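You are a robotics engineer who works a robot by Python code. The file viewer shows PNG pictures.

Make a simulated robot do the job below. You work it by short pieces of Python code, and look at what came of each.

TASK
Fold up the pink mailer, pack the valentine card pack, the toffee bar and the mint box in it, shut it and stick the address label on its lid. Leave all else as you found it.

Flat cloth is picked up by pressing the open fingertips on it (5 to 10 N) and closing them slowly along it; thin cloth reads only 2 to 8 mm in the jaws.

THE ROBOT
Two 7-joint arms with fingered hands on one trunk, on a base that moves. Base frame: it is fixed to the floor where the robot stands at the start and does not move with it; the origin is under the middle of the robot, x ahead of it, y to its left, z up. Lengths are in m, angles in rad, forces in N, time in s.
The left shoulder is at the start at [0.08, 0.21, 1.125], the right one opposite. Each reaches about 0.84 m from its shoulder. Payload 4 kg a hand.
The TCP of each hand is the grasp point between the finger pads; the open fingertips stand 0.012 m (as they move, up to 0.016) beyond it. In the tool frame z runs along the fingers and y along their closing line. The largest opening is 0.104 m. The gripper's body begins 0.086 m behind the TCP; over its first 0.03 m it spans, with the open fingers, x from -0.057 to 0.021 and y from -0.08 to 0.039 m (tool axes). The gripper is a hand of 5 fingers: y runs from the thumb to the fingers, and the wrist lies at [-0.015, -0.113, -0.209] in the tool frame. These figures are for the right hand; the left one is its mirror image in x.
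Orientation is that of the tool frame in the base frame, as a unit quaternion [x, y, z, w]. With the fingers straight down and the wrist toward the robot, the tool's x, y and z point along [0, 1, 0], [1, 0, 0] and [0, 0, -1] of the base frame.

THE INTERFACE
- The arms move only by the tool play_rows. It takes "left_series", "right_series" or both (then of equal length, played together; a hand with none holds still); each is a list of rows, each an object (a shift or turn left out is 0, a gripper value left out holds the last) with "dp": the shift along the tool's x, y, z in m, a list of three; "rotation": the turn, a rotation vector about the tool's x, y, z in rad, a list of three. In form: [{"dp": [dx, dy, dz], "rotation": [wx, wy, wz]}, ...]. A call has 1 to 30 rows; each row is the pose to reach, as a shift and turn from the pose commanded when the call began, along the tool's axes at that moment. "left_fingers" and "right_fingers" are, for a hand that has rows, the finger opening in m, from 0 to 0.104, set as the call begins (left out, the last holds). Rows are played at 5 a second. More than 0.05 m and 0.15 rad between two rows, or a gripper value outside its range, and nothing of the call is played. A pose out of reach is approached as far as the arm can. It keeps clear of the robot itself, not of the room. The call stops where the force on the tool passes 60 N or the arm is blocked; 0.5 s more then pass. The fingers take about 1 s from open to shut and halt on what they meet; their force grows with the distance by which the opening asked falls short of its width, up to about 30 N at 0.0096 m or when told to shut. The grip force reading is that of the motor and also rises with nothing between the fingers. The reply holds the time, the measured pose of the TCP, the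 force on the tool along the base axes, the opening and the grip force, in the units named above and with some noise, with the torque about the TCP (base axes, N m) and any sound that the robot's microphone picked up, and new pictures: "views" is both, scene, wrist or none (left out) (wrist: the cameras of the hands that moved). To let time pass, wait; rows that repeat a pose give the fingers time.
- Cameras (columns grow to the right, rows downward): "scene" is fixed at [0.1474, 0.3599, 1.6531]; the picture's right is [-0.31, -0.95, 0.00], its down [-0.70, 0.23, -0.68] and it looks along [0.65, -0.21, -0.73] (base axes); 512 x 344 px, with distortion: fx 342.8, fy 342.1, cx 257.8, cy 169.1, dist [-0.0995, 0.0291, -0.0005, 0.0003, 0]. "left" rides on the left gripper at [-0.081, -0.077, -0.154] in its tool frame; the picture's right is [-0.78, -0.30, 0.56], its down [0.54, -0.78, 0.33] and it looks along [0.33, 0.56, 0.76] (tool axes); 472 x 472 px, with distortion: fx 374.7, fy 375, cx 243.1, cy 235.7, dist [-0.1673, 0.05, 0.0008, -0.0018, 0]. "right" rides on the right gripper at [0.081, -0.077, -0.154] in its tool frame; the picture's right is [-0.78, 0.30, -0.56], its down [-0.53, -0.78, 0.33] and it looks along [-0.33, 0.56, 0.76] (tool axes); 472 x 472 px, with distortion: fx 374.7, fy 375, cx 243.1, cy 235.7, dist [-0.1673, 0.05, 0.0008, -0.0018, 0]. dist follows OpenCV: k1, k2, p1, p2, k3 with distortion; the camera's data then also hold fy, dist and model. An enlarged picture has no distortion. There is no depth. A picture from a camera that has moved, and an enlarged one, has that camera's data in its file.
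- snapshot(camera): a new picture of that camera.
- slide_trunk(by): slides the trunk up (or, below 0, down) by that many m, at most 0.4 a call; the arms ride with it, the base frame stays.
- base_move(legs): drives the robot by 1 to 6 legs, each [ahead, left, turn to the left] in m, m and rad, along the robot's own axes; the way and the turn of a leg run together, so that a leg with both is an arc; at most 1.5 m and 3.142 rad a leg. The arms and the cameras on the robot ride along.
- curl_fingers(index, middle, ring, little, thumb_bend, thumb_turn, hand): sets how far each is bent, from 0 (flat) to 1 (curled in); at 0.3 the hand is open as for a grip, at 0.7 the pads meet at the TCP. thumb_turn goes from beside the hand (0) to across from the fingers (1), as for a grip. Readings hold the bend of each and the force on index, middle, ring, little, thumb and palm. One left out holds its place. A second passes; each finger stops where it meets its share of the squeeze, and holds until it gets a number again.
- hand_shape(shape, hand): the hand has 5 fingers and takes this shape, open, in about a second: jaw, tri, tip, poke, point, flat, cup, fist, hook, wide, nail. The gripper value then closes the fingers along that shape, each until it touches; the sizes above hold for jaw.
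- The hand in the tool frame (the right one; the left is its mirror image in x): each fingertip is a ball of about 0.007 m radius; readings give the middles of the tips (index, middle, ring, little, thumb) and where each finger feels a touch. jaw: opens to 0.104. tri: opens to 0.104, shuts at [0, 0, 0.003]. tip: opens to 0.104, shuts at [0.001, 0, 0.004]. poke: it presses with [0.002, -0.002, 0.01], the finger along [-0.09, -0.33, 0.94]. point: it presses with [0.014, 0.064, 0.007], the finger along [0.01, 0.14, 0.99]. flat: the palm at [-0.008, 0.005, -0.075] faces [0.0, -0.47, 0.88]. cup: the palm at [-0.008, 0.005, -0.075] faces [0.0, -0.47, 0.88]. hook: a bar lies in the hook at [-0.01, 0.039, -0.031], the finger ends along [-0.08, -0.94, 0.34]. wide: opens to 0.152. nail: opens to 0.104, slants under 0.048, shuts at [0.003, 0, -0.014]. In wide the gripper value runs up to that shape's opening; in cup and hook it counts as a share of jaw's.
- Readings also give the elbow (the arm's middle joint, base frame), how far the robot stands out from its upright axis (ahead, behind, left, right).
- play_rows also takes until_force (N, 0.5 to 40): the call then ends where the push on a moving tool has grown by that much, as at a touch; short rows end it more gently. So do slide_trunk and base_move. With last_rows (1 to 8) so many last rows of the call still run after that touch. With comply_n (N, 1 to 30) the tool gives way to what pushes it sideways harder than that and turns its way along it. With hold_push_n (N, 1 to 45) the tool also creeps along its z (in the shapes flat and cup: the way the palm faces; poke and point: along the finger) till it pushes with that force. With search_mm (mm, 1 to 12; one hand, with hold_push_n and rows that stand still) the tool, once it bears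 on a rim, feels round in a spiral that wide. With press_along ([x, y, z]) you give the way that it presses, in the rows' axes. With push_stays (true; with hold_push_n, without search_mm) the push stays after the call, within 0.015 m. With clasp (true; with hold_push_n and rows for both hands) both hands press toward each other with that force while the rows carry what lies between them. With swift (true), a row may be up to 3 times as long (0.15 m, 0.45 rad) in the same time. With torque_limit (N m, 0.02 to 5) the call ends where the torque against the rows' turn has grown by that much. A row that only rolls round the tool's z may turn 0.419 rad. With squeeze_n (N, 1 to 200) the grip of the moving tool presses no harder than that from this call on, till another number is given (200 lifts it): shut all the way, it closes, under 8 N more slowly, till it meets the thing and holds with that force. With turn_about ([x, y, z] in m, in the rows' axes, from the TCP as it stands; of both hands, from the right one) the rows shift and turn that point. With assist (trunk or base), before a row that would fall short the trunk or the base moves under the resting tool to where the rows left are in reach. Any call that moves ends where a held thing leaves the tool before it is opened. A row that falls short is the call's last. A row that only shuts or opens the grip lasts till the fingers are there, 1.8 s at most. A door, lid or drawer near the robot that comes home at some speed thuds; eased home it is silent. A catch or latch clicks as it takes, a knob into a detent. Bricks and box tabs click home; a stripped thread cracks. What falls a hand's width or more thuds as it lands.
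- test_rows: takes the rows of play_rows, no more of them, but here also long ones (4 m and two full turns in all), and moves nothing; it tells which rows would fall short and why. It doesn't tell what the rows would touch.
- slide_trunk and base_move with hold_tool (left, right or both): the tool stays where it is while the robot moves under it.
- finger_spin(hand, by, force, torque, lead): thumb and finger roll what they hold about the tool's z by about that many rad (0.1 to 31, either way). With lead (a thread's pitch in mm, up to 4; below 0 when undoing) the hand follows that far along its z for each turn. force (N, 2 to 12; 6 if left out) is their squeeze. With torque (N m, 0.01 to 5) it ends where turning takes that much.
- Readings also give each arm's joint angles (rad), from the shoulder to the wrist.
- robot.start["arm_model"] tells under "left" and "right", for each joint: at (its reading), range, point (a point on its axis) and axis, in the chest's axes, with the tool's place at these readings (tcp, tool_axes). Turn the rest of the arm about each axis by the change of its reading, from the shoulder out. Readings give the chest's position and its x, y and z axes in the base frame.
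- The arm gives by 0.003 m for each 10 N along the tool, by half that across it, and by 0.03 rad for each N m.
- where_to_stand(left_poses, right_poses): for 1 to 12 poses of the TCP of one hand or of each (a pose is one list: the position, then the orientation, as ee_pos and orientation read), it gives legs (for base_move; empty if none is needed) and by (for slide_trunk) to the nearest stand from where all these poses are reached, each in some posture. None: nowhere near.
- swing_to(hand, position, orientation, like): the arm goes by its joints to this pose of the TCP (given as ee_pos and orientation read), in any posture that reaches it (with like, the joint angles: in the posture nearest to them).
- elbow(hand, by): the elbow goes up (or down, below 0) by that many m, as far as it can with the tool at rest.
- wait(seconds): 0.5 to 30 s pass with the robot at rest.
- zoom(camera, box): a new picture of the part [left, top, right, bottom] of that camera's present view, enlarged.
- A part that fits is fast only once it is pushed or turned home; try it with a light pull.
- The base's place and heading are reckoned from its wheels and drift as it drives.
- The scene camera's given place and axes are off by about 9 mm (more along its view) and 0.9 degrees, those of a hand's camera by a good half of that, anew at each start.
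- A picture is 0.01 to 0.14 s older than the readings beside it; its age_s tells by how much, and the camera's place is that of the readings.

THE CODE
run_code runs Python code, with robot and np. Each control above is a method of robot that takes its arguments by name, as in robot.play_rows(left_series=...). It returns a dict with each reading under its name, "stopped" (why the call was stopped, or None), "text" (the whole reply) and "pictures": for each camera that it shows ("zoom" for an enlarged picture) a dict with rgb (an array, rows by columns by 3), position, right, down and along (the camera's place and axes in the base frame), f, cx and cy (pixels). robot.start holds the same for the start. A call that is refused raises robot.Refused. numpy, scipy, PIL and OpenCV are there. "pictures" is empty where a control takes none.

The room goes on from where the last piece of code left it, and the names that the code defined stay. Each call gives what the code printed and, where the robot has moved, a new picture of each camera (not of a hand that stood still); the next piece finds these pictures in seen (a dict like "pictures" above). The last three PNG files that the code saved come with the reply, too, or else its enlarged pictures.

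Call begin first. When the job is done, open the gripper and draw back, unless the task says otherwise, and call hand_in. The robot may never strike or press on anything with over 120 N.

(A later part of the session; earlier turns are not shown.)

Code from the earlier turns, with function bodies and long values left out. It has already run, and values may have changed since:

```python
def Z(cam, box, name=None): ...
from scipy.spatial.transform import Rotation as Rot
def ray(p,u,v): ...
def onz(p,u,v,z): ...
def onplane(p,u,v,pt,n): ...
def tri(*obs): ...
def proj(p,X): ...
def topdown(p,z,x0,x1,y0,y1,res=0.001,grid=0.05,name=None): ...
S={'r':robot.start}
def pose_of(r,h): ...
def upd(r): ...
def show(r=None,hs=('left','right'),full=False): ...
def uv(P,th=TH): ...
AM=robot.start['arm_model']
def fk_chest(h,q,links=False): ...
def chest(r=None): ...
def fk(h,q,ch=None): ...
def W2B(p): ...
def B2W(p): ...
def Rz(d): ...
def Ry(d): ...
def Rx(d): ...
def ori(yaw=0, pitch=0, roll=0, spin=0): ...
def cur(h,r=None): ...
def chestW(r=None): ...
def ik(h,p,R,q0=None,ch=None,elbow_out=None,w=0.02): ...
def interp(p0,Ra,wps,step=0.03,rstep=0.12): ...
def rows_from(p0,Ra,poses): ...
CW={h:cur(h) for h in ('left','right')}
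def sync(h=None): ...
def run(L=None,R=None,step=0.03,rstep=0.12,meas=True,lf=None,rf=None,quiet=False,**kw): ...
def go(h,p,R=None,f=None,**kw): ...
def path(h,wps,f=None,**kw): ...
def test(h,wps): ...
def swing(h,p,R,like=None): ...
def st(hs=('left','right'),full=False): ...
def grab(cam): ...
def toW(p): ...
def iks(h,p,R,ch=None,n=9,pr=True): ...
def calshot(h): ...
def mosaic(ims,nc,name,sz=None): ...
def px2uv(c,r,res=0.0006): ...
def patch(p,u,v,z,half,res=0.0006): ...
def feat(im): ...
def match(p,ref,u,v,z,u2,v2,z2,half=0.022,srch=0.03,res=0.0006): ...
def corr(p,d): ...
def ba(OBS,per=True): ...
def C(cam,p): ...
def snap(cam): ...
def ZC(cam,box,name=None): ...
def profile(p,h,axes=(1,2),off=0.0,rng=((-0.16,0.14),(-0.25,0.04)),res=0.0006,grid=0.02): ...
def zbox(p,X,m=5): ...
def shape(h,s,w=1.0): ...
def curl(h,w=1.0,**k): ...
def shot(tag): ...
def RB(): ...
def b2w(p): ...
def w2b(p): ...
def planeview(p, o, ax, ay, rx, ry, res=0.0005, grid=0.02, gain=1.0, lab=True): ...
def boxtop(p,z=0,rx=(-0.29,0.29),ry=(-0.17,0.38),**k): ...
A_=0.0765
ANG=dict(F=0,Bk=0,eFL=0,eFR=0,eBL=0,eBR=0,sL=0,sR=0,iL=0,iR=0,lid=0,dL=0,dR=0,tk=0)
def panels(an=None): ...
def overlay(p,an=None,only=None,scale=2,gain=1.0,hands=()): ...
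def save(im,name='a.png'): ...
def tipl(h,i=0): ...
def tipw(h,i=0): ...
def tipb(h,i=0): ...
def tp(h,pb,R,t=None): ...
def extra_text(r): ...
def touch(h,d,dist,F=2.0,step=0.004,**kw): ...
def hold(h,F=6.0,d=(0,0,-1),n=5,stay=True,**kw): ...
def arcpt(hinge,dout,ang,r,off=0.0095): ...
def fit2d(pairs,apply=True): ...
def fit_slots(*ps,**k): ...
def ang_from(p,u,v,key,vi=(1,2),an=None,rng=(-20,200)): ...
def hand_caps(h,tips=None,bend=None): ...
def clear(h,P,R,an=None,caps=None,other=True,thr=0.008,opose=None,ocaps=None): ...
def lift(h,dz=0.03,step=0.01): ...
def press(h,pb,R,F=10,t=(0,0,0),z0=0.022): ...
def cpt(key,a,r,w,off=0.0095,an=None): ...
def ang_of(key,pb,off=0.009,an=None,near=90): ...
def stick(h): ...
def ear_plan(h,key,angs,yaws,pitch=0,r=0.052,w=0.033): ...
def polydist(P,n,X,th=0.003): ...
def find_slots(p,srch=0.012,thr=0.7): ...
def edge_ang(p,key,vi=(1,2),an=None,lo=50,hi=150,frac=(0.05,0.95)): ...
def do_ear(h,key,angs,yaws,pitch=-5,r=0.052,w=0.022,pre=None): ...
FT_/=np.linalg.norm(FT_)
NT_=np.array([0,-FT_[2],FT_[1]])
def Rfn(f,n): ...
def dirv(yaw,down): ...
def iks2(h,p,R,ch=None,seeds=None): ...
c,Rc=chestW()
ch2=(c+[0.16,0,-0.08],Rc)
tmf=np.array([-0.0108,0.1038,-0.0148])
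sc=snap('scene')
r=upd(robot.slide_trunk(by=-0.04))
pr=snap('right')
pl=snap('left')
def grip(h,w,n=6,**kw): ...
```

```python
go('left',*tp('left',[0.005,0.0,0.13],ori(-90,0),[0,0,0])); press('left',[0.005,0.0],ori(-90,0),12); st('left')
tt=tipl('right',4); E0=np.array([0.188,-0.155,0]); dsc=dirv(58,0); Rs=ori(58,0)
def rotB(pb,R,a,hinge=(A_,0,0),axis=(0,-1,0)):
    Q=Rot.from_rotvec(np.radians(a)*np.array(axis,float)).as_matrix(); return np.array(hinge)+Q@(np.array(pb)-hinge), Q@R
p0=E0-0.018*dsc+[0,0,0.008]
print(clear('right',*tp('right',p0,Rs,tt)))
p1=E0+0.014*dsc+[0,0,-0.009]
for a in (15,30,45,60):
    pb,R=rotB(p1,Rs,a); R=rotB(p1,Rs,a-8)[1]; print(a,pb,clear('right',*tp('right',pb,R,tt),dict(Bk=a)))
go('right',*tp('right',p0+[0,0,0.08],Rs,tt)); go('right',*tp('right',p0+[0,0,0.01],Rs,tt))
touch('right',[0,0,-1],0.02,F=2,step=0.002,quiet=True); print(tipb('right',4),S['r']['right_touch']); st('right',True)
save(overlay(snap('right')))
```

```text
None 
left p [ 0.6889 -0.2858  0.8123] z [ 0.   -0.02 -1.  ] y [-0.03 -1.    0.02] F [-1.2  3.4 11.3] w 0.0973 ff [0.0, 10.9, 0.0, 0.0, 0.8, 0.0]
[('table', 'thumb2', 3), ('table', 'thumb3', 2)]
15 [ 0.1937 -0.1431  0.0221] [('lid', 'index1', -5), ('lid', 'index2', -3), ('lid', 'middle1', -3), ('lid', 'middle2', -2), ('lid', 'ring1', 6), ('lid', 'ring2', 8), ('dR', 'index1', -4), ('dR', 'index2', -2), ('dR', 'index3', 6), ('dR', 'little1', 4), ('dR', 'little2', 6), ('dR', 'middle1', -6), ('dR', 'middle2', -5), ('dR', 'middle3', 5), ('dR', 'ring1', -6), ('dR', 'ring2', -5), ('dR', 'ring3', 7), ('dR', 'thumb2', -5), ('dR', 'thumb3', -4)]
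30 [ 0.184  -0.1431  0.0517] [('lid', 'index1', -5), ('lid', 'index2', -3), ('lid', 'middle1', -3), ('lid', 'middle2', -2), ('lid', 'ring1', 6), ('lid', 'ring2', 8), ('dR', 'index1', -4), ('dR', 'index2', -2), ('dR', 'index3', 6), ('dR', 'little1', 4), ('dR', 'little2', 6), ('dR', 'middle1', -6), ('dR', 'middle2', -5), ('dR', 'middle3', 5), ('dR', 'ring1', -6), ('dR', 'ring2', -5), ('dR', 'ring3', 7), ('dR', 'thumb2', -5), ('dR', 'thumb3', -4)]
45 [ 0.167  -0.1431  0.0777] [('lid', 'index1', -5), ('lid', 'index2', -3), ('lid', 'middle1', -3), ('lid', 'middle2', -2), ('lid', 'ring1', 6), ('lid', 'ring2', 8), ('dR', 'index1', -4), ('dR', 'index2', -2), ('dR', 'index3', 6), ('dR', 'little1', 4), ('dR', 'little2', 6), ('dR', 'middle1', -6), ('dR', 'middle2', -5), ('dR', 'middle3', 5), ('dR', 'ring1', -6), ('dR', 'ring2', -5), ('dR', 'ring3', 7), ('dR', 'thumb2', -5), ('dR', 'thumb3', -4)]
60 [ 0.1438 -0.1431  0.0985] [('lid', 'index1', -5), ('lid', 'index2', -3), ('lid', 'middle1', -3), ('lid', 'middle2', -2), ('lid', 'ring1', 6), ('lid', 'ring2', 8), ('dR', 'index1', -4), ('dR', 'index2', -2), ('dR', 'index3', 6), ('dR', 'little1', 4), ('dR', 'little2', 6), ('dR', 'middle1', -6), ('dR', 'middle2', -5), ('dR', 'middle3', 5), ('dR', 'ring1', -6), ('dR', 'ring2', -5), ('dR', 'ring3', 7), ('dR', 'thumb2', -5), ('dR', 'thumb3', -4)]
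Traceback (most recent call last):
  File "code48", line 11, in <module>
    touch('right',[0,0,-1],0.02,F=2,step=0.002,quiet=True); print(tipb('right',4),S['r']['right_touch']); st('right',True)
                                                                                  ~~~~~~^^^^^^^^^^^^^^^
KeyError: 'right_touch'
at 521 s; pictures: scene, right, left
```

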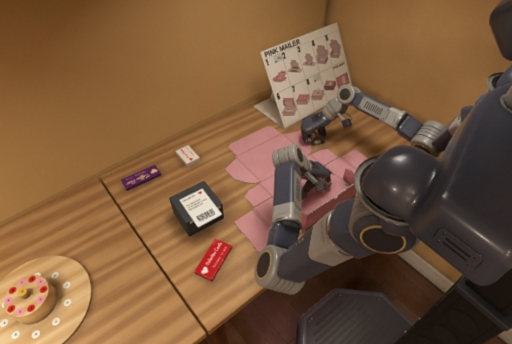

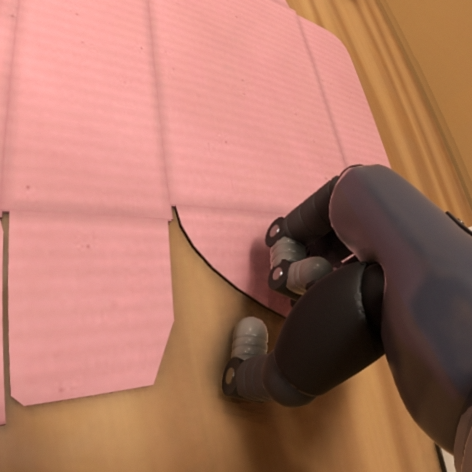

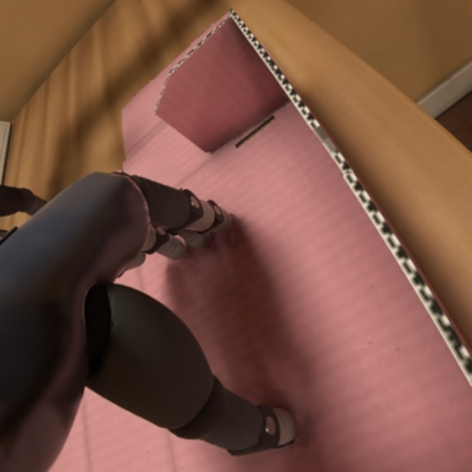

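```python
print(tipb('right',4)); st('right',True)
lift('right',0.06,0.02)
curl('right',index=0,middle=0,ring=0,little=0,w=2.0); print(S['r']['right_bend'],np.array(S['r']['right_fingertips']))
tt=tipl('right',4); Rs=ori(58,3)
print(clear('right',*tp('right',p0,Rs,tt)))
for a in (0,15,30,45,60):
    pb,R=rotB(p1,Rs,a); R=rotB(p1,ori(58,16),a*0.85)[1]; print(a,pb,clear('right',*tp('right',pb,R,tt),dict(Bk=a)))
```

```text
[ 0.1787 -0.1731  0.0075]
right p [ 0.8729 -0.445   0.7941] z [ 0.    0.01 -1.  ] y [0.56 0.83 0.01] F [-0.1  0.4  0.6] w 0.0316 ff [0.0, 0.0, 0.0, 0.1, 0.2, 0.0]
   j [0.522, 0.7, -0.749, 0.977, 1.004, -1.155, -1.038] elbow [ 0.5211 -0.5773  0.9953] bend [1.0, 1.0, 1.0, 1.0, 0.5, 0.99]
[0.2, 0.17, 0.18, 0.26, 0.48, 1.0] [[ 0.0102  0.0754 -0.0141]
 [-0.0112  0.0815 -0.0074]
 [-0.031   0.0766 -0.0132]
 [-0.0492  0.0609 -0.0272]
 [ 0.0029 -0.0232 -0.015 ]]
[('lid', 'index3', 4), ('lid', 'middle3', -3), ('lid', 'ring3', 3), ('dR', 'ring3', 3), ('table', 'index3', 7), ('table', 'middle3', 0), ('table', 'ring3', 6), ('table', 'thumb2', 2), ('table', 'thumb3', 2)]
0 [ 0.1954 -0.1431 -0.009 ] [('lid', 'middle3', 4), ('dR', 'thumb2', -1), ('dR', 'thumb3', 0), ('table', 'middle3', 7), ('table', 'thumb2', -10), ('table', 'thumb3', -8)]
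15 [ 0.1937 -0.1431  0.0221] [('lid', 'index3', 7), ('lid', 'middle3', 1), ('lid', 'ring3', 5), ('dR', 'thumb2', -2), ('dR', 'thumb3', 0)]
30 [ 0.184  -0.1431  0.0517] [('lid', 'index3', 5), ('lid', 'middle3', -1), ('lid', 'ring3', 2), ('dR', 'thumb2', -2), ('dR', 'thumb3', 0)]
45 [ 0.167  -0.1431  0.0777] [('lid', 'index3', 3), ('lid', 'little3', 7), ('lid', 'middle3', -4), ('lid', 'ring3', -1), ('dR', 'little3', 7), ('dR', 'thumb2', -2), ('dR', 'thumb3', 0)]
60 [ 0.1438 -0.1431  0.0985] [('lid', 'index3', 1), ('lid', 'little3', 3), ('lid', 'middle2', 7), ('lid', 'middle3', -7), ('lid', 'ring3', -5), ('dR', 'little3', 4), ('dR', 'thumb2', -2), ('dR', 'thumb3', 0)]
at 528 s; pictures: scene, right
```

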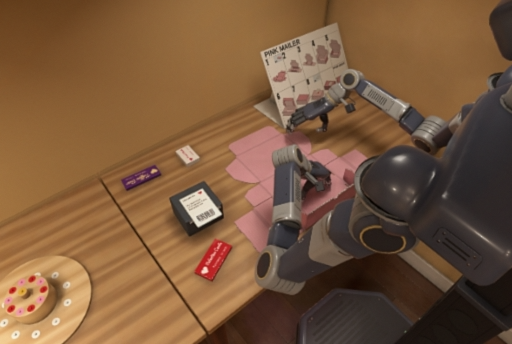

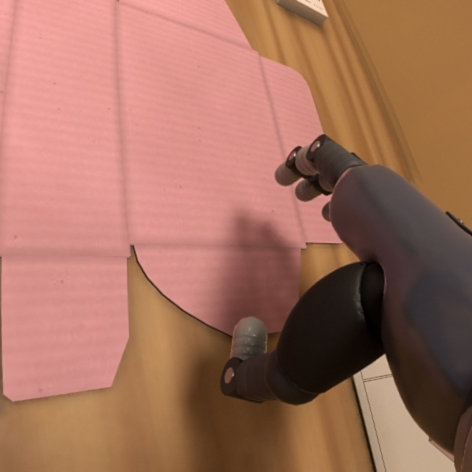

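```python
curl('right',index=0,middle=0,ring=0,little=0,w=1.0); print(S['r']['right_bend'],np.array(S['r']['right_fingertips']))
print(clear('right',*tp('right',p0,Rs,tt)))
for a in (0,30,60):
    pb,R=rotB(p1,Rs,a); R=rotB(p1,ori(58,16),a*0.85)[1]; print(a,pb,clear('right',*tp('right',pb,R,tt),dict(Bk=a)))
Rs=ori(58,0)
go('right',*tp('right',p0+[0,0,0.008],Rs,tt))
touch('right',[0,0,-1],0.02,F=2,step=0.002,quiet=True); hold('right',2.5,n=5,stay=False); print(tipb('right',4),S['r'].get('right_touch')); st('right')
def slide(h,d,dist,F=2.5,step=0.002,**kw):
    sync(h); P,R=CW[h]
    return go(h,P+RB()@np.array(d,float)*dist,R,step=step,meas=False,hold_push_n=F,press_along=[float(x) for x in R.T@np.array([0,0,-1.])],**kw)
for i in range(4):
    slide('right',dsc,0.006); print(tipb('right',4),tipl('right',4),S['r'].get('right_touch')); st('right')
    if abs(B2W(S['r']['right_wrist_force'])@dsc)>5: break
save(overlay(ZC('right',[120,220,340,440])))
```

```text
[0.0, 0.0, 0.0, 0.01, 0.45, 1.0] [[ 0.0124  0.0954 -0.025 ]
 [-0.0109  0.105  -0.0203]
 [-0.0315  0.0986 -0.0249]
 [-0.0529  0.076  -0.0365]
 [ 0.0029 -0.0232 -0.015 ]]
[('table', 'thumb2', 2), ('table', 'thumb3', 2)]
0 [ 0.1954 -0.1431 -0.009 ] [('dR', 'thumb2', -1), ('dR', 'thumb3', 0), ('table', 'thumb2', -10), ('table', 'thumb3', -8)]
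30 [ 0.184  -0.1431  0.0517] [('dR', 'thumb2', -2), ('dR', 'thumb3', 0)]
60 [ 0.1438 -0.1431  0.0985] [('dR', 'thumb2', -2), ('dR', 'thumb3', 0)]
None 
[ 0.1764 -0.1699  0.0065] [None, None, None, None, [-0.0019, -0.0238, -0.007]]
right p [ 0.8706 -0.4419  0.7929] z [-0. -0. -1.] y [ 0.56  0.83 -0.  ] F [-1.  -0.6  2.3] w 0.1048 ff [0.1, 0.1, 0.1, 0.0, 2.8, 0.1]
[ 0.1792 -0.165   0.0057] [ 0.0029 -0.0232 -0.015 ] [None, None, None, None, [-0.0011, -0.024, -0.0073]]
right p [ 0.8735 -0.437   0.7921] z [-0. -0. -1.] y [ 0.56  0.83 -0.  ] F [-1.1  0.5  2.1] w 0.1049 ff [0.0, 0.0, 0.0, 0.0, 1.9, 0.0]
[ 0.1827 -0.1596  0.0072] [ 0.0029 -0.0232 -0.015 ] [None, None, None, None, [-0.0021, -0.0242, -0.0064]]
right p [ 0.8771 -0.4317  0.7936] z [-0. -0. -1.] y [ 0.56  0.83 -0.  ] F [-0.5 -0.5  3.7] w 0.1049 ff [0.1, 0.0, 0.0, 0.0, 2.8, 0.1]
[ 0.1843 -0.1584  0.0061] [ 0.0025 -0.0259 -0.0148] [None, None, None, None, [-0.0006, -0.0195, -0.0065]]
right p [ 0.8799 -0.428   0.7927] z [-0.  0. -1.] y [ 0.56  0.83 -0.  ] F [-3.9 -2.9  3.3] w 0.1078 ff [0.0, 0.1, 0.0, 0.0, 6.5, 0.1]
[ 0.1872 -0.1539  0.0082] [ 0.0025 -0.0259 -0.0148] [None, None, None, None, [-0.0004, -0.0204, -0.0077]]
right p [ 0.883  -0.4236  0.7948] z [-0.  0. -1.] y [ 0.56  0.83 -0.  ] F [-1. -3.  2.] w 0.1079 ff [0.0, 0.1, 0.0, 0.0, 4.2, 0.1]
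at 542 s; pictures: scene, right, a.png
```

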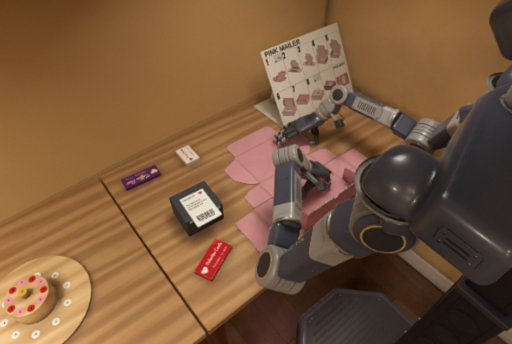

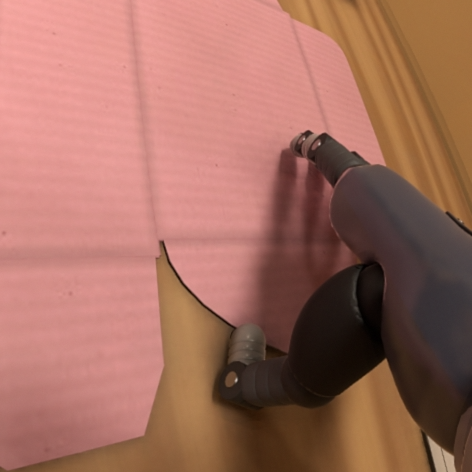

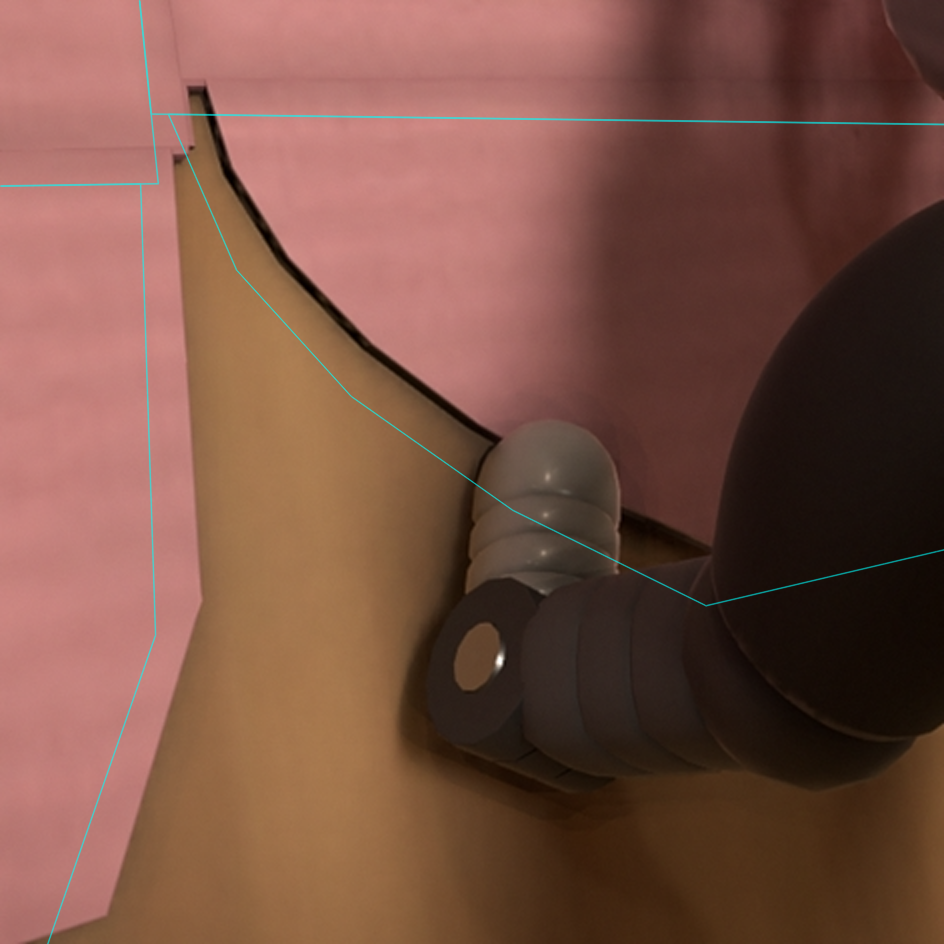

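```python
hold('left',18,n=5)
def pushmove(h,wps,d,F,step=0.002,rstep=0.05,**kw):
    sync(h); P,R=CW[h]
    r=path(h,wps,step=step,rstep=rstep,meas=False,hold_push_n=F,press_along=[float(x) for x in R.T@RB()@np.array(d,float)],**kw); sync(h); return r
for i in range(3):
    P,R=cur('right'); pushmove('right',[(P+[0,0,0.006],R)],dsc,3.5,step=0.001); print(tipb('right',4),tipl('right',4),S['r'].get('right_touch')); st('right')
    if not S['r'].get('right_touch'): break
save(overlay(ZC('right',[120,220,340,440])))
```

```text
None 
[ 0.1877 -0.1538  0.0107] [ 0.0025 -0.0259 -0.0147] [None, None, None, None, [-0.0026, -0.0206, -0.0061]]
right p [ 0.8834 -0.4235  0.7974] z [-0. -0. -1.] y [ 0.56  0.83 -0.  ] F [-1.6 -3.3 -1.3] w 0.1079 ff [0.0, 0.0, 0.0, 0.0, 2.7, 0.0]
[ 0.1884 -0.1529  0.0172] [ 0.0025 -0.0259 -0.0147] [None, None, None, None, [-0.0013, -0.0215, -0.0067]]
right p [ 0.8842 -0.4226  0.804 ] z [-0.  0. -1.] y [ 0.56  0.83 -0.  ] F [-1.9 -1.3 -0.4] w 0.1083 ff [0.0, 0.0, 0.0, 0.0, 2.8, 0.0]
[ 0.1927 -0.1473  0.0248] [ 0.0017 -0.0228 -0.015 ] None
right p [ 0.8861 -0.4193  0.8112] z [-0.  0. -1.] y [ 0.56  0.83 -0.  ] F [ 0.3 -0.1  0.8] w 0.1048 ff [0.1, 0.0, 0.0, 0.0, 0.0, 0.0]
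at 551 s; pictures: scene, right, a.png
```

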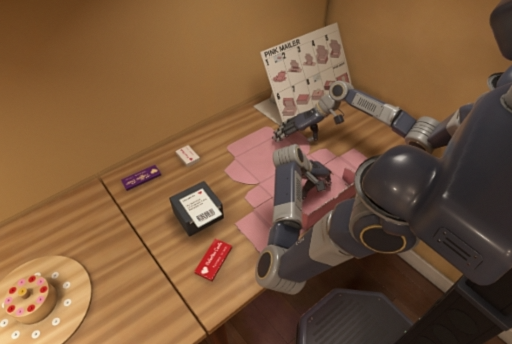

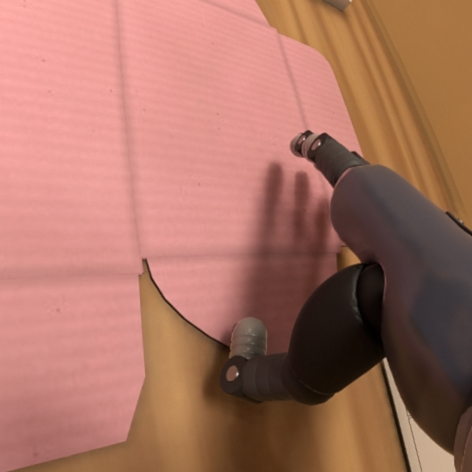

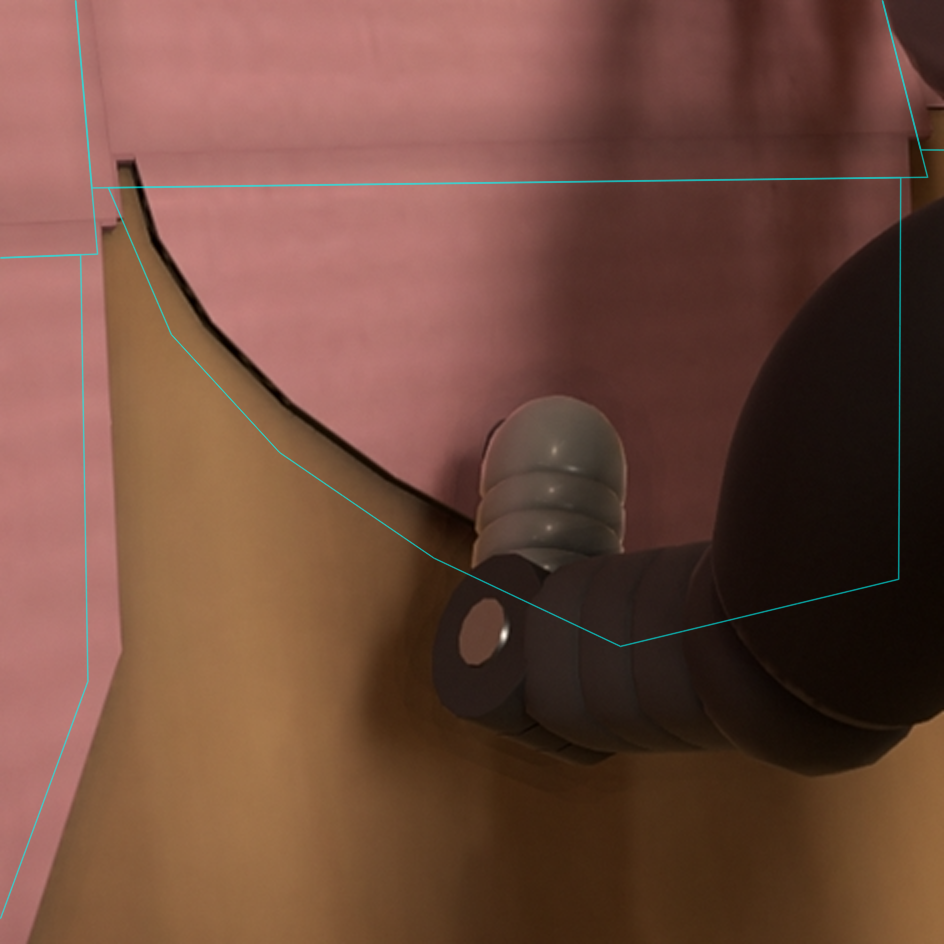

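```python
go('right',*tp('right',[0.10,-0.27,0.05],ori(50,15),tt))
pr=snap('right'); print(find_slots(pr)); print(find_slots(snap('left')))
save(overlay(pr),'a.png')
z=ZC('right',zbox(pr,b2w([[0.1,-0.2,0],[0.3,-0.2,0],[0.1,-0.08,0.02],[0.3,-0.08,0.02]]),0)); save(overlay(z),'b.png')
```

```text
{}
{}
at 556 s; pictures: scene, right, a.png, b.png
```

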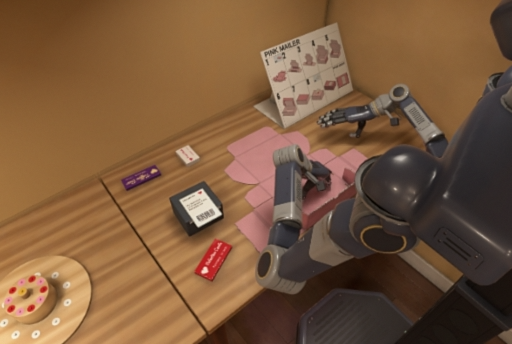

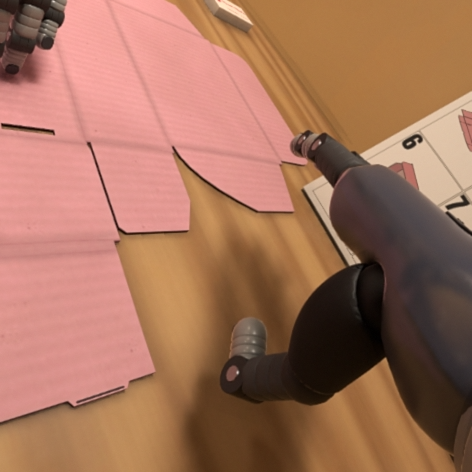

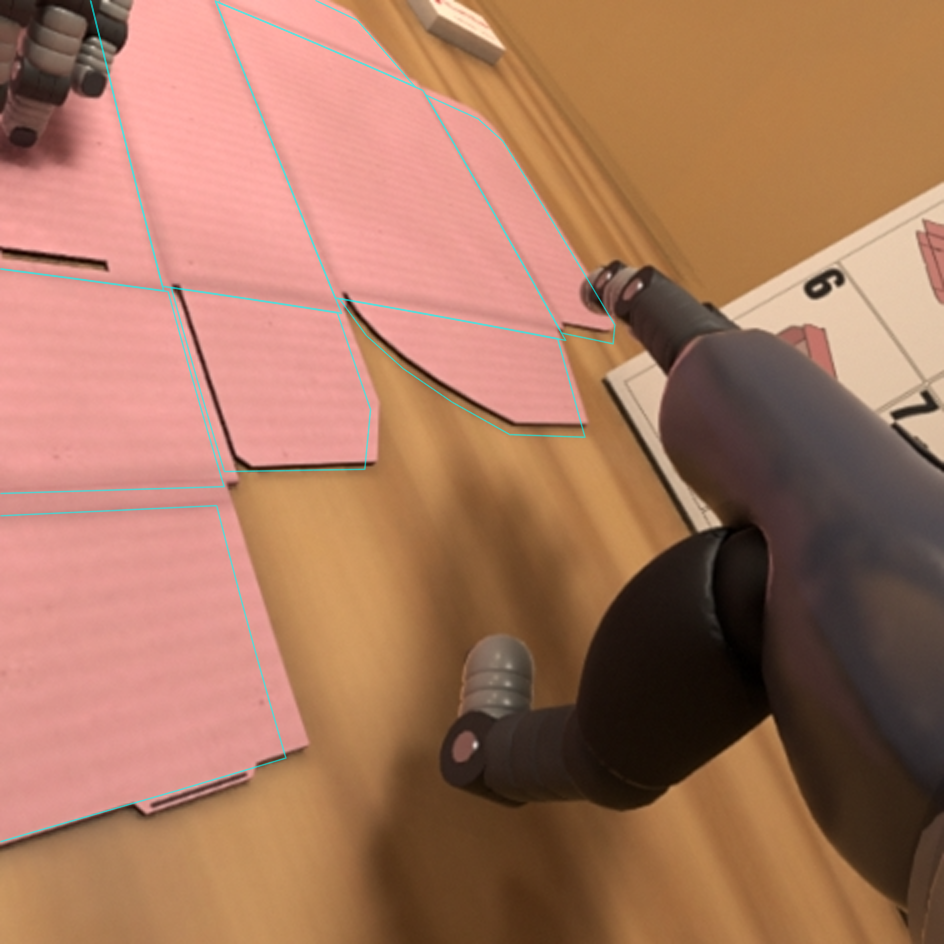

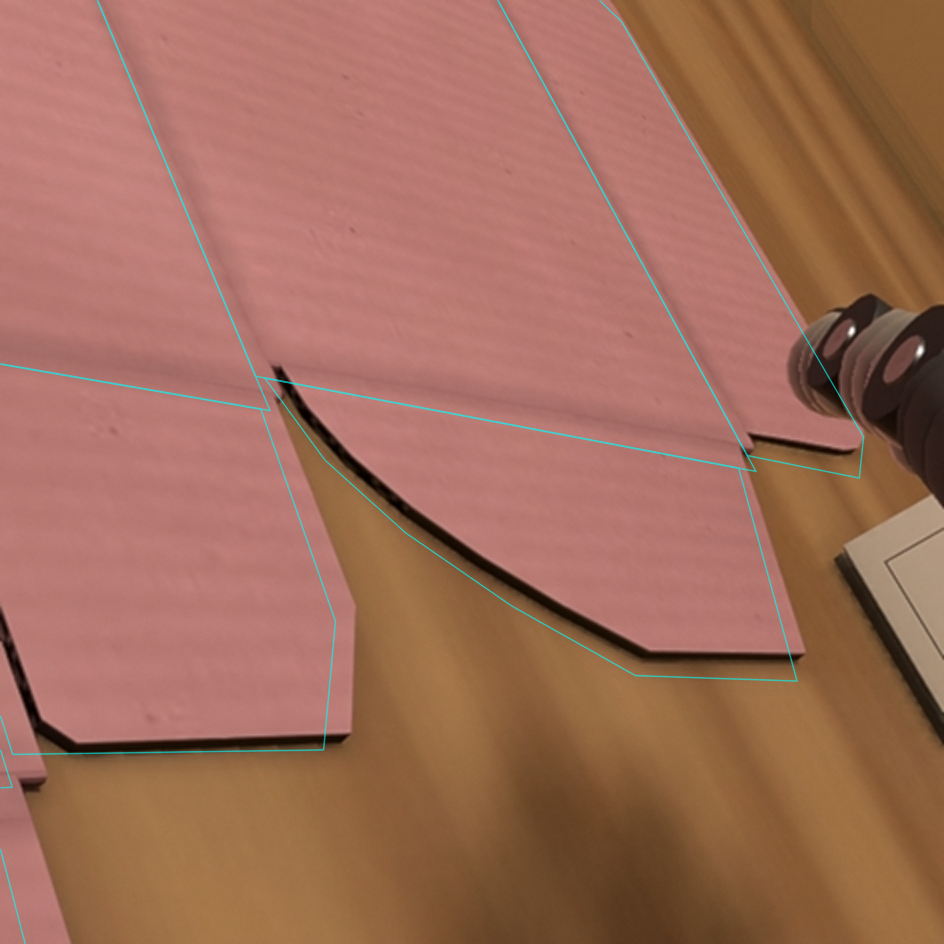

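```python
lift('left',0.11,0.02); go('left',*tp('left',[0.02,0.10,0.16],ori(-80,0),[0,0,0]))
go('right',*tp('right',[0.04,-0.27,0.17],ori(70,0),[0,0,0])); shape('right','jaw',1.5)
pr=snap('right'); pl=snap('left'); fit_slots(pr,pl)
def Rzy(z,y):
    z=np.array(z,float); z/=np.linalg.norm(z); y=np.array(y,float); y-=z*(y@z); y/=np.linalg.norm(y); return np.stack([np.cross(y,z),y,z],1)
tI=tipl('right',0); print(np.array(S['r']['right_fingertips']))
Rf=Rzy(dirv(78,3),[0,0,-1])
pf=np.array([0.21,-0.115,0.013])
print(clear('right',*tp('right',pf,Rf,tI),thr=0.004))
iks2('right',*tp('right',pf,Rf,tI)); iks2('right',*tp('right',pf-0.075*dirv(78,0),Rf,tI))
for a,lid,ha in ((20,8,20),(45,12,50),(70,12,72),(90,12,88),(110,12,98),(124,13,105)):
    pb=cpt('lid',lid,0.06,0.222,an=dict(Bk=a)); R=rotB(pf,Rf,ha)[1]
    print(a,pb,clear('right',*tp('right',pb,R,tI),dict(Bk=a,lid=lid),other=False,thr=0.004)); iks2('right',*tp('right',pb,R,tI))
mosaic([overlay(pl,scale=1.6),overlay(pr,scale=1.6)],2,'a.png')
```

```text
{'LB': 0.93, 'RB': 0.94}
{'LB': 0.92, 'RB': 0.96}
box o [ 0.6815 -0.2863] yaw 0.12 res mm [1.  0.4 0.5 1.7]
[[ 0.0058  0.059   0.0015]
 [-0.0117  0.0603  0.0039]
 [-0.0278  0.0609  0.0001]
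 [-0.0418  0.0538 -0.0167]
 [ 0.0001 -0.06    0.0021]]
[('lid', 'middle3', 3), ('lid', 'ring3', 3), ('dR', 'index2', 4), ('dR', 'middle1', 4), ('dR', 'middle2', 3), ('dR', 'middle3', 3), ('dR', 'ring2', 2), ('dR', 'ring3', 2)]
   [ 0.72  1.01 -1.46  0.85  1.99 -1.1   1.59] elbow [ 0.55 -0.66  1.07] margin 0.81
   [ 0.72  1.02 -1.49  0.85 -1.12  1.09 -1.56] elbow [ 0.55 -0.66  1.08] margin 0.81
   [ 0.71  1.   -1.44  0.85 -1.17  1.11 -1.55] elbow [ 0.55 -0.66  1.07] margin 0.81
   [ 0.68  0.91 -1.2   0.85 -1.4   1.21 -1.52] elbow [ 0.54 -0.64  1.04] margin 0.80
   [ 0.84  1.04 -1.49  0.79 -1.1   1.22 -1.69] elbow [ 0.53 -0.68  1.08] margin 0.76
   [ 0.84  1.02 -1.43  0.79 -1.16  1.24 -1.68] elbow [ 0.52 -0.68  1.07] margin 0.76
   [ 0.81  0.93 -1.2   0.79 -1.38  1.33 -1.65] elbow [ 0.52 -0.66  1.05] margin 0.68
   [ 0.84  1.1  -1.63  0.79  2.2  -1.17  1.42] elbow [ 0.53 -0.69  1.1 ] margin 0.66
20 [ 0.2016 -0.115   0.0444] [('eBR', 'little2', 2), ('eBR', 'little3', 3), ('lid', 'index3', 4), ('lid', 'middle3', 0), ('lid', 'ring3', -2), ('dR', 'index1', -9), ('dR', 'index2', -4), ('dR', 'index3', 0), ('dR', 'little2', 1), ('dR', 'little3', -5), ('dR', 'middle1', -8), ('dR', 'middle2', -7), ('dR', 'middle3', -2), ('dR', 'ring1', -1), ('dR', 'ring2', -8), ('dR', 'ring3', -3)]
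   [ 0.95  0.74 -1.28  1.19 -1.5   1.02 -1.7 ] elbow [ 0.47 -0.65  1.01] margin 0.91
   [ 0.99  0.86 -1.47  1.19 -1.31  0.9  -1.73] elbow [ 0.48 -0.68  1.04] margin 0.88
   [ 0.99  0.87 -1.49  1.2   1.85 -0.89  1.41] elbow [ 0.48 -0.68  1.04] margin 0.88
   [ 0.99  0.88 -1.51  1.19 -1.28  0.88 -1.73] elbow [ 0.48 -0.68  1.04] margin 0.88
45 [ 0.1681 -0.115   0.0961] [('eBR', 'little2', 1), ('eBR', 'little3', 2), ('lid', 'index3', 4), ('lid', 'middle3', 0), ('lid', 'ring3', -1), ('dR', 'index1', -9), ('dR', 'index2', -4), ('dR', 'index3', 0), ('dR', 'little2', 1), ('dR', 'little3', -6), ('dR', 'middle1', -8), ('dR', 'middle2', -6), ('dR', 'middle3', -1), ('dR', 'ring1', -1), ('dR', 'ring2', -7), ('dR', 'ring3', -3)]
   [ 0.89  0.17 -0.61  1.47  1.33 -1.22  0.83] elbow [ 0.38 -0.51  0.94] margin 0.79
   [ 0.69  0.15 -0.38  1.47  1.3  -1.25  0.82] elbow [ 0.39 -0.5   0.93] margin 0.76
   [ 0.55  0.15 -0.21  1.47  1.28 -1.27  0.81] elbow [ 0.39 -0.49  0.93] margin 0.73
   [ 0.36  0.14  0.    1.47 -1.89  1.3  -2.34] elbow [ 0.39 -0.49  0.93] margin 0.66
70 [ 0.1189 -0.115   0.1258] [('eBR', 'little2', 3), ('eBR', 'little3', 4), ('lid', 'index3', 4), ('lid', 'middle3', 0), ('lid', 'ring3', -3), ('dR', 'index1', -9), ('dR', 'index2', -5), ('dR', 'index3', -1), ('dR', 'little2', 1), ('dR', 'little3', -3), ('dR', 'middle1', -9), ('dR', 'middle2', -7), ('dR', 'middle3', -2), ('dR', 'ring1', -1), ('dR', 'ring2', -9), ('dR', 'ring3', -5)]
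   [ 0.68 -0.05 -0.22  1.52  1.54 -1.31  0.28] elbow [ 0.34 -0.46  0.94] margin 0.69
   [ 1.56  0.84 -2.13  1.52 -0.17  0.61  2.76] elbow [ 0.35 -0.71  1.04] margin 0.24
   [ 1.69  0.68 -2.04  1.52  2.55 -0.67 -0.1 ] elbow [ 0.33 -0.67  1.01] margin 0.18
   [-1.5  -0.73  1.07  1.52  2.68 -0.64 -0.18] elbow [ 0.34 -0.68  1.02] margin 0.18
90 [ 0.0733 -0.115   0.1327] [('lid', 'index3', 4), ('lid', 'middle3', -2), ('lid', 'ring3', -5), ('dR', 'index1', -10), ('dR', 'index2', -5), ('dR', 'index3', -1), ('dR', 'little2', 3), ('dR', 'little3', 0), ('dR', 'middle1', -11), ('dR', 'middle2', -9), ('dR', 'middle3', -4), ('dR', 'ring1', -1), ('dR', 'ring2', -10), ('dR', 'ring3', -7)]
   [ 0.75 -0.15 -0.19  1.44  1.71 -1.46 -0.13] elbow [ 0.32 -0.44  0.94] margin 0.54
   [ 0.78 -0.15 -0.22  1.44  1.71 -1.47 -0.13] elbow [ 0.32 -0.44  0.94] margin 0.54
   [-1.18 -0.55  0.96  1.44  2.59 -0.94 -0.49] elbow [ 0.29 -0.63  0.98] margin 0.27
   [ 1.46  0.95 -2.41  1.44 -2.69 -0.92 -1.14] elbow [ 0.38 -0.73  1.07] margin 0.16
110 [ 0.0281 -0.115   0.1236] [('lid', 'index3', 4), ('lid', 'middle3', -4), ('lid', 'ring3', -5), ('dR', 'index1', -11), ('dR', 'index2', -6), ('dR', 'index3', -1), ('dR', 'middle1', -8), ('dR', 'middle2', -10), ('dR', 'middle3', -7), ('dR', 'ring1', 3), ('dR', 'ring2', -5), ('dR', 'ring3', -6), ('table', 'wrist', -5)]
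   [-0.25 -0.25  0.59  1.34  2.08 -1.43 -0.48] elbow [ 0.28 -0.49  0.95] margin 0.58
   [ 0.71 -0.19 -0.08  1.34  1.8  -1.62 -0.4 ] elbow [ 0.31 -0.43  0.94] margin 0.38
   [ 0.81 -0.2  -0.16  1.34  1.78 -1.64 -0.39] elbow [ 0.31 -0.42  0.94] margin 0.36
   [ 0.32 -0.2   0.21  1.34 -1.24  1.55  2.72] elbow [ 0.3  -0.45  0.94] margin 0.28
124 [-0.0012 -0.115   0.1076] [('eFR', 'little3', 4), ('lid', 'index3', 4), ('lid', 'middle3', -6), ('lid', 'ring3', -2), ('dR', 'index1', -11), ('dR', 'index2', -7), ('dR', 'index3', -2), ('dR', 'middle1', -5), ('dR', 'middle2', -9), ('dR', 'middle3', -9), ('dR', 'ring2', -1), ('dR', 'ring3', -2), ('iR', 'palm', -1), ('table', 'palm', -2), ('table', 'wrist', -12), ('table', 'wrist2', -19)]
   [-0.29 -0.26  0.61  1.2   2.15 -1.55 -0.69] elbow [ 0.28 -0.49  0.95] margin 0.45
   [ 0.29 -0.19  0.26  1.2  -1.2   1.68  2.51] elbow [ 0.3  -0.45  0.94] margin 0.33
   [ 0.73 -0.19 -0.06  1.2   1.83 -1.76 -0.6 ] elbow [ 0.31 -0.43  0.94] margin 0.25
   [ 0.8  -0.19 -0.1   1.2  -1.33  1.77  2.54] elbow [ 0.32 -0.43  0.94] margin 0.24
at 567 s; pictures: scene, right, left, a.png
```

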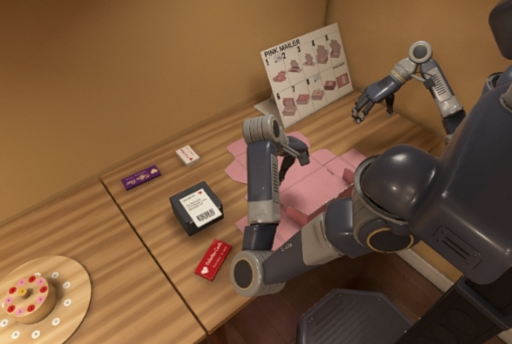

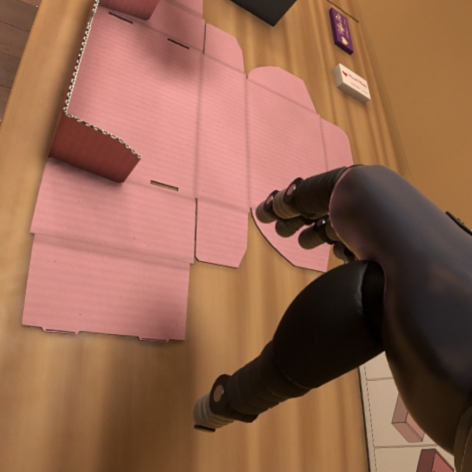

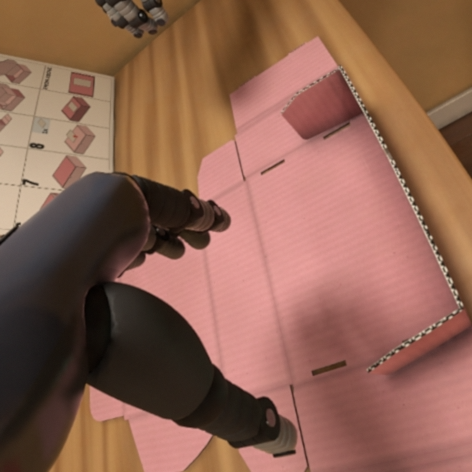

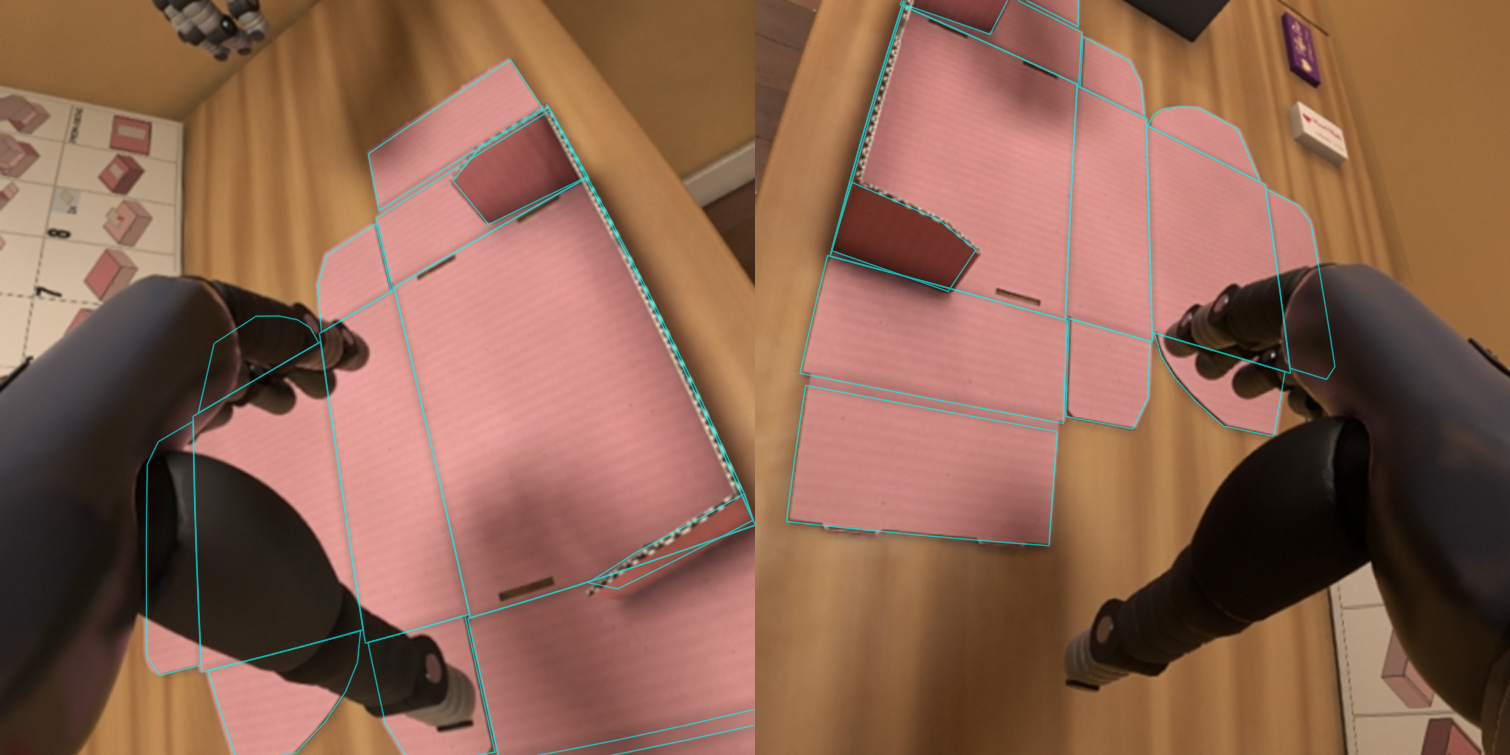

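```python
pre=pf-0.085*dirv(78,0)
w=[tp('right',[0.12,-0.16,0.2],ori(60,20),tI),tp('right',[0.14,-0.16,0.2],rotB(pf,Rf,80)[1],tI),tp('right',pre+[-0.01,0.02,0.12],rotB(pf,Rf,20)[1],tI),tp('right',pre+[0,0,0.03],Rf,tI)]
for p_,R_ in interp(*cur('right'),w,0.05,0.2):
    c=clear('right',p_,R_,thr=0.02)
    if c: print(p_,c)
print(test('right',w))
```

```text
every row is in reach
right fingertips at the last pose, as now bent (base frame): [[0.987, -0.154, 0.847], [0.97, -0.155, 0.846], [0.953, -0.161, 0.846], [0.942, -0.18, 0.853], [0.98, -0.149, 0.966]]
at 569 s; pictures: scene
```

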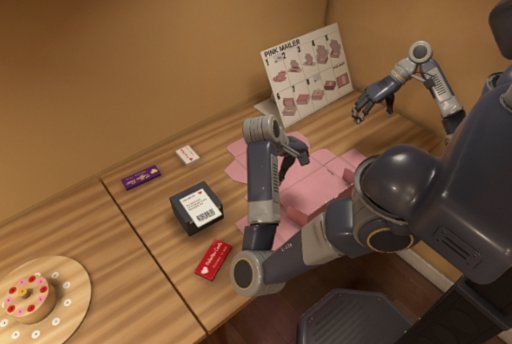

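```python
path('right',w[:2],step=0.04); st('right',True)
path('right',w[2:],step=0.03); st('right',True); print(tipb('right'))
grip('left',0.05)
pe=cpt('eFR',85,0.033,0.045,0.0); Rl=ori(-95,0); print(pe)
print(clear('left',*tp('left',pe,Rl,[0,0,0])))
go('left',*tp('left',pe+[0,0,0.07],Rl,[0,0,0])); go('left',*tp('left',pe,Rl,[0,0,0]),step=0.015); st('left',True)
save(overlay(snap('left')))
```

```text
right p [ 0.7639 -0.4422  1.0096] z [0.08 0.98 0.2 ] y [ 0.98 -0.05 -0.18] F [ 0.3  0.4 -0.2] w 0.0964 ff [0.0, 0.0, 0.1, 0.0, 0.1, 0.0]
   j [1.004, 0.108, -0.494, 1.543, 1.66, -1.361, 0.325] elbow [ 0.3691 -0.494   0.9339] bend [0.31, 0.3, 0.3, 0.34, 0.33, 0.97]
right p [ 0.8687 -0.4813  0.902 ] z [ 0.21  0.98 -0.05] y [-0.01 -0.05 -1.  ] F [0.1 0.3 0.5] w 0.0964 ff [0.0, 0.0, 0.0, 0.0, 0.0, 0.0]
   j [0.709, 0.792, -0.646, 0.878, 1.319, -1.581, 1.548] elbow [ 0.516  -0.6158  1.0144] bend [0.31, 0.3, 0.3, 0.34, 0.33, 0.97]
[ 0.1919 -0.198   0.0415]
[-0.0436 -0.1179  0.048 ]
[]
left p [ 0.6376 -0.4035  0.8526] z [-0. -0. -1.] y [-0.08 -1.    0.  ] F [ 0.2 -0.2  0.1] w 0.0498 ff [0.1, 0.0, 0.0, 0.0, 0.1, 0.0]
   j [0.112, 0.682, -1.227, 1.513, 0.965, -1.171, -0.534] elbow [ 0.5524 -0.0174  0.9986] bend [0.51, 0.51, 0.51, 0.51, 0.51, 1.0]
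at 586 s; pictures: scene, right, left, a.png
```

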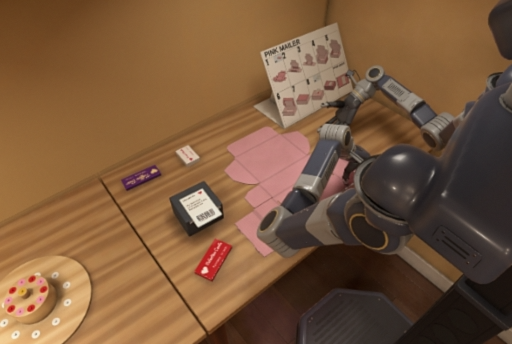

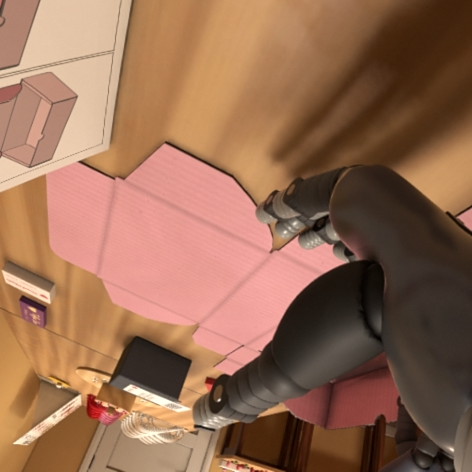

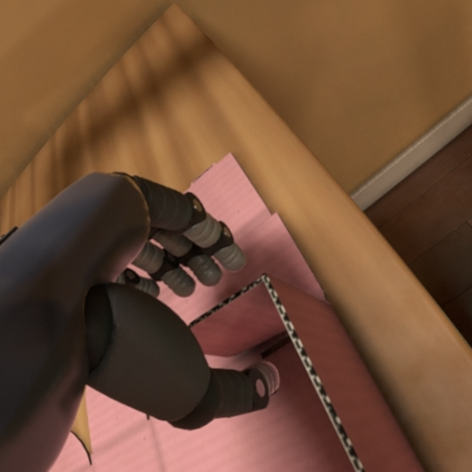

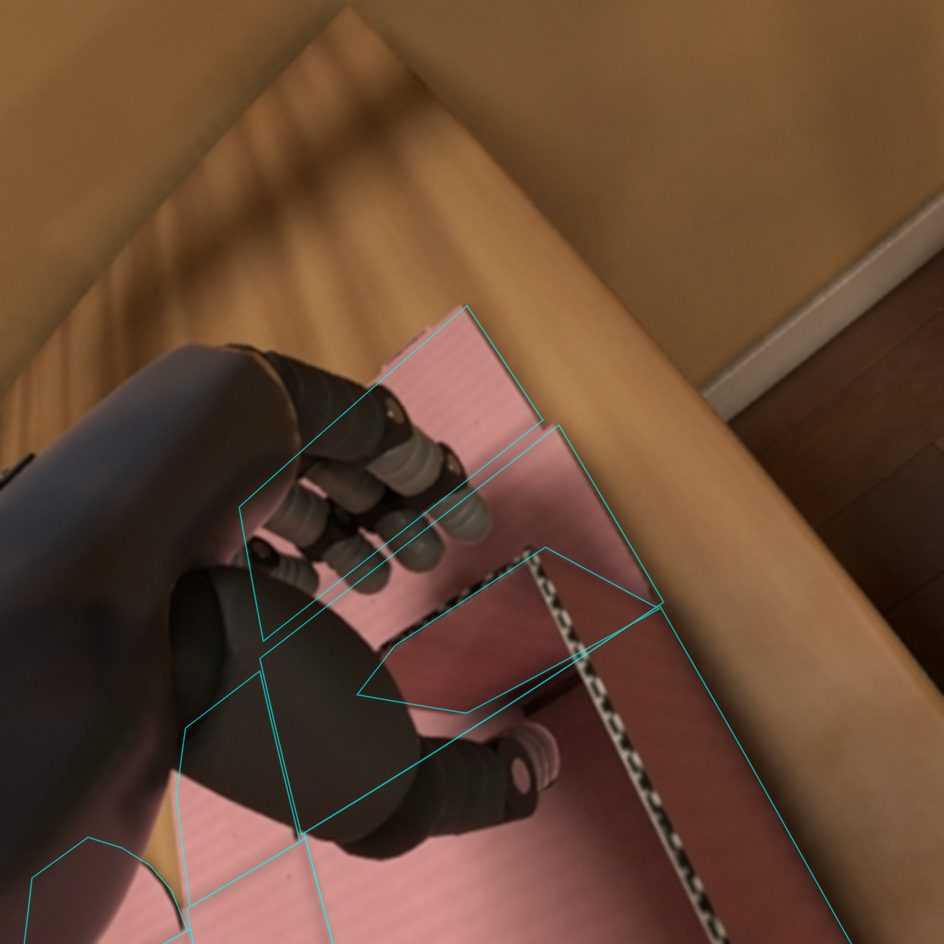

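```python
grip('left',0.0,n=12,squeeze_n=10); st('left',True); print(S['r']['left_grasp_force'])
P0L,R0L=cur('left')
Q=Rot.from_rotvec(np.radians(6)*np.array([-0.868,0.496,0])).as_matrix()
print(Q@np.array([-0.496,-0.868,0]))
go('left',P0L+[0.002,0.003,0.05],Q@R0L,step=0.005); st('left'); print(S['r']['left_grasp_force'])
pr=snap('right'); save(overlay(pr))
```

```text
left p [ 0.6376 -0.4035  0.8524] z [-0. -0. -1.] y [-0.08 -1.    0.  ] F [ 0.2 -0.4 -0.2] w 0.0 ff [6.6, 1.7, 2.0, 0.0, 10.2, 0.0]
   j [0.112, 0.682, -1.227, 1.513, 0.965, -1.171, -0.534] elbow [ 0.5524 -0.0174  0.9986] bend [0.7, 0.71, 0.71, 0.72, 0.68, 1.0]
10.2
[-0.4933 -0.8632  0.1045]
left p [ 0.6385 -0.4004  0.9036] z [-0.05 -0.09 -0.99] y [-0.08 -0.99  0.1 ] F [ 0.2 -0.2 -0.1] w 0.0 ff [6.1, 2.1, 1.1, 0.0, 9.6, 0.0]
10.1
at 595 s; pictures: scene, left, a.png
```

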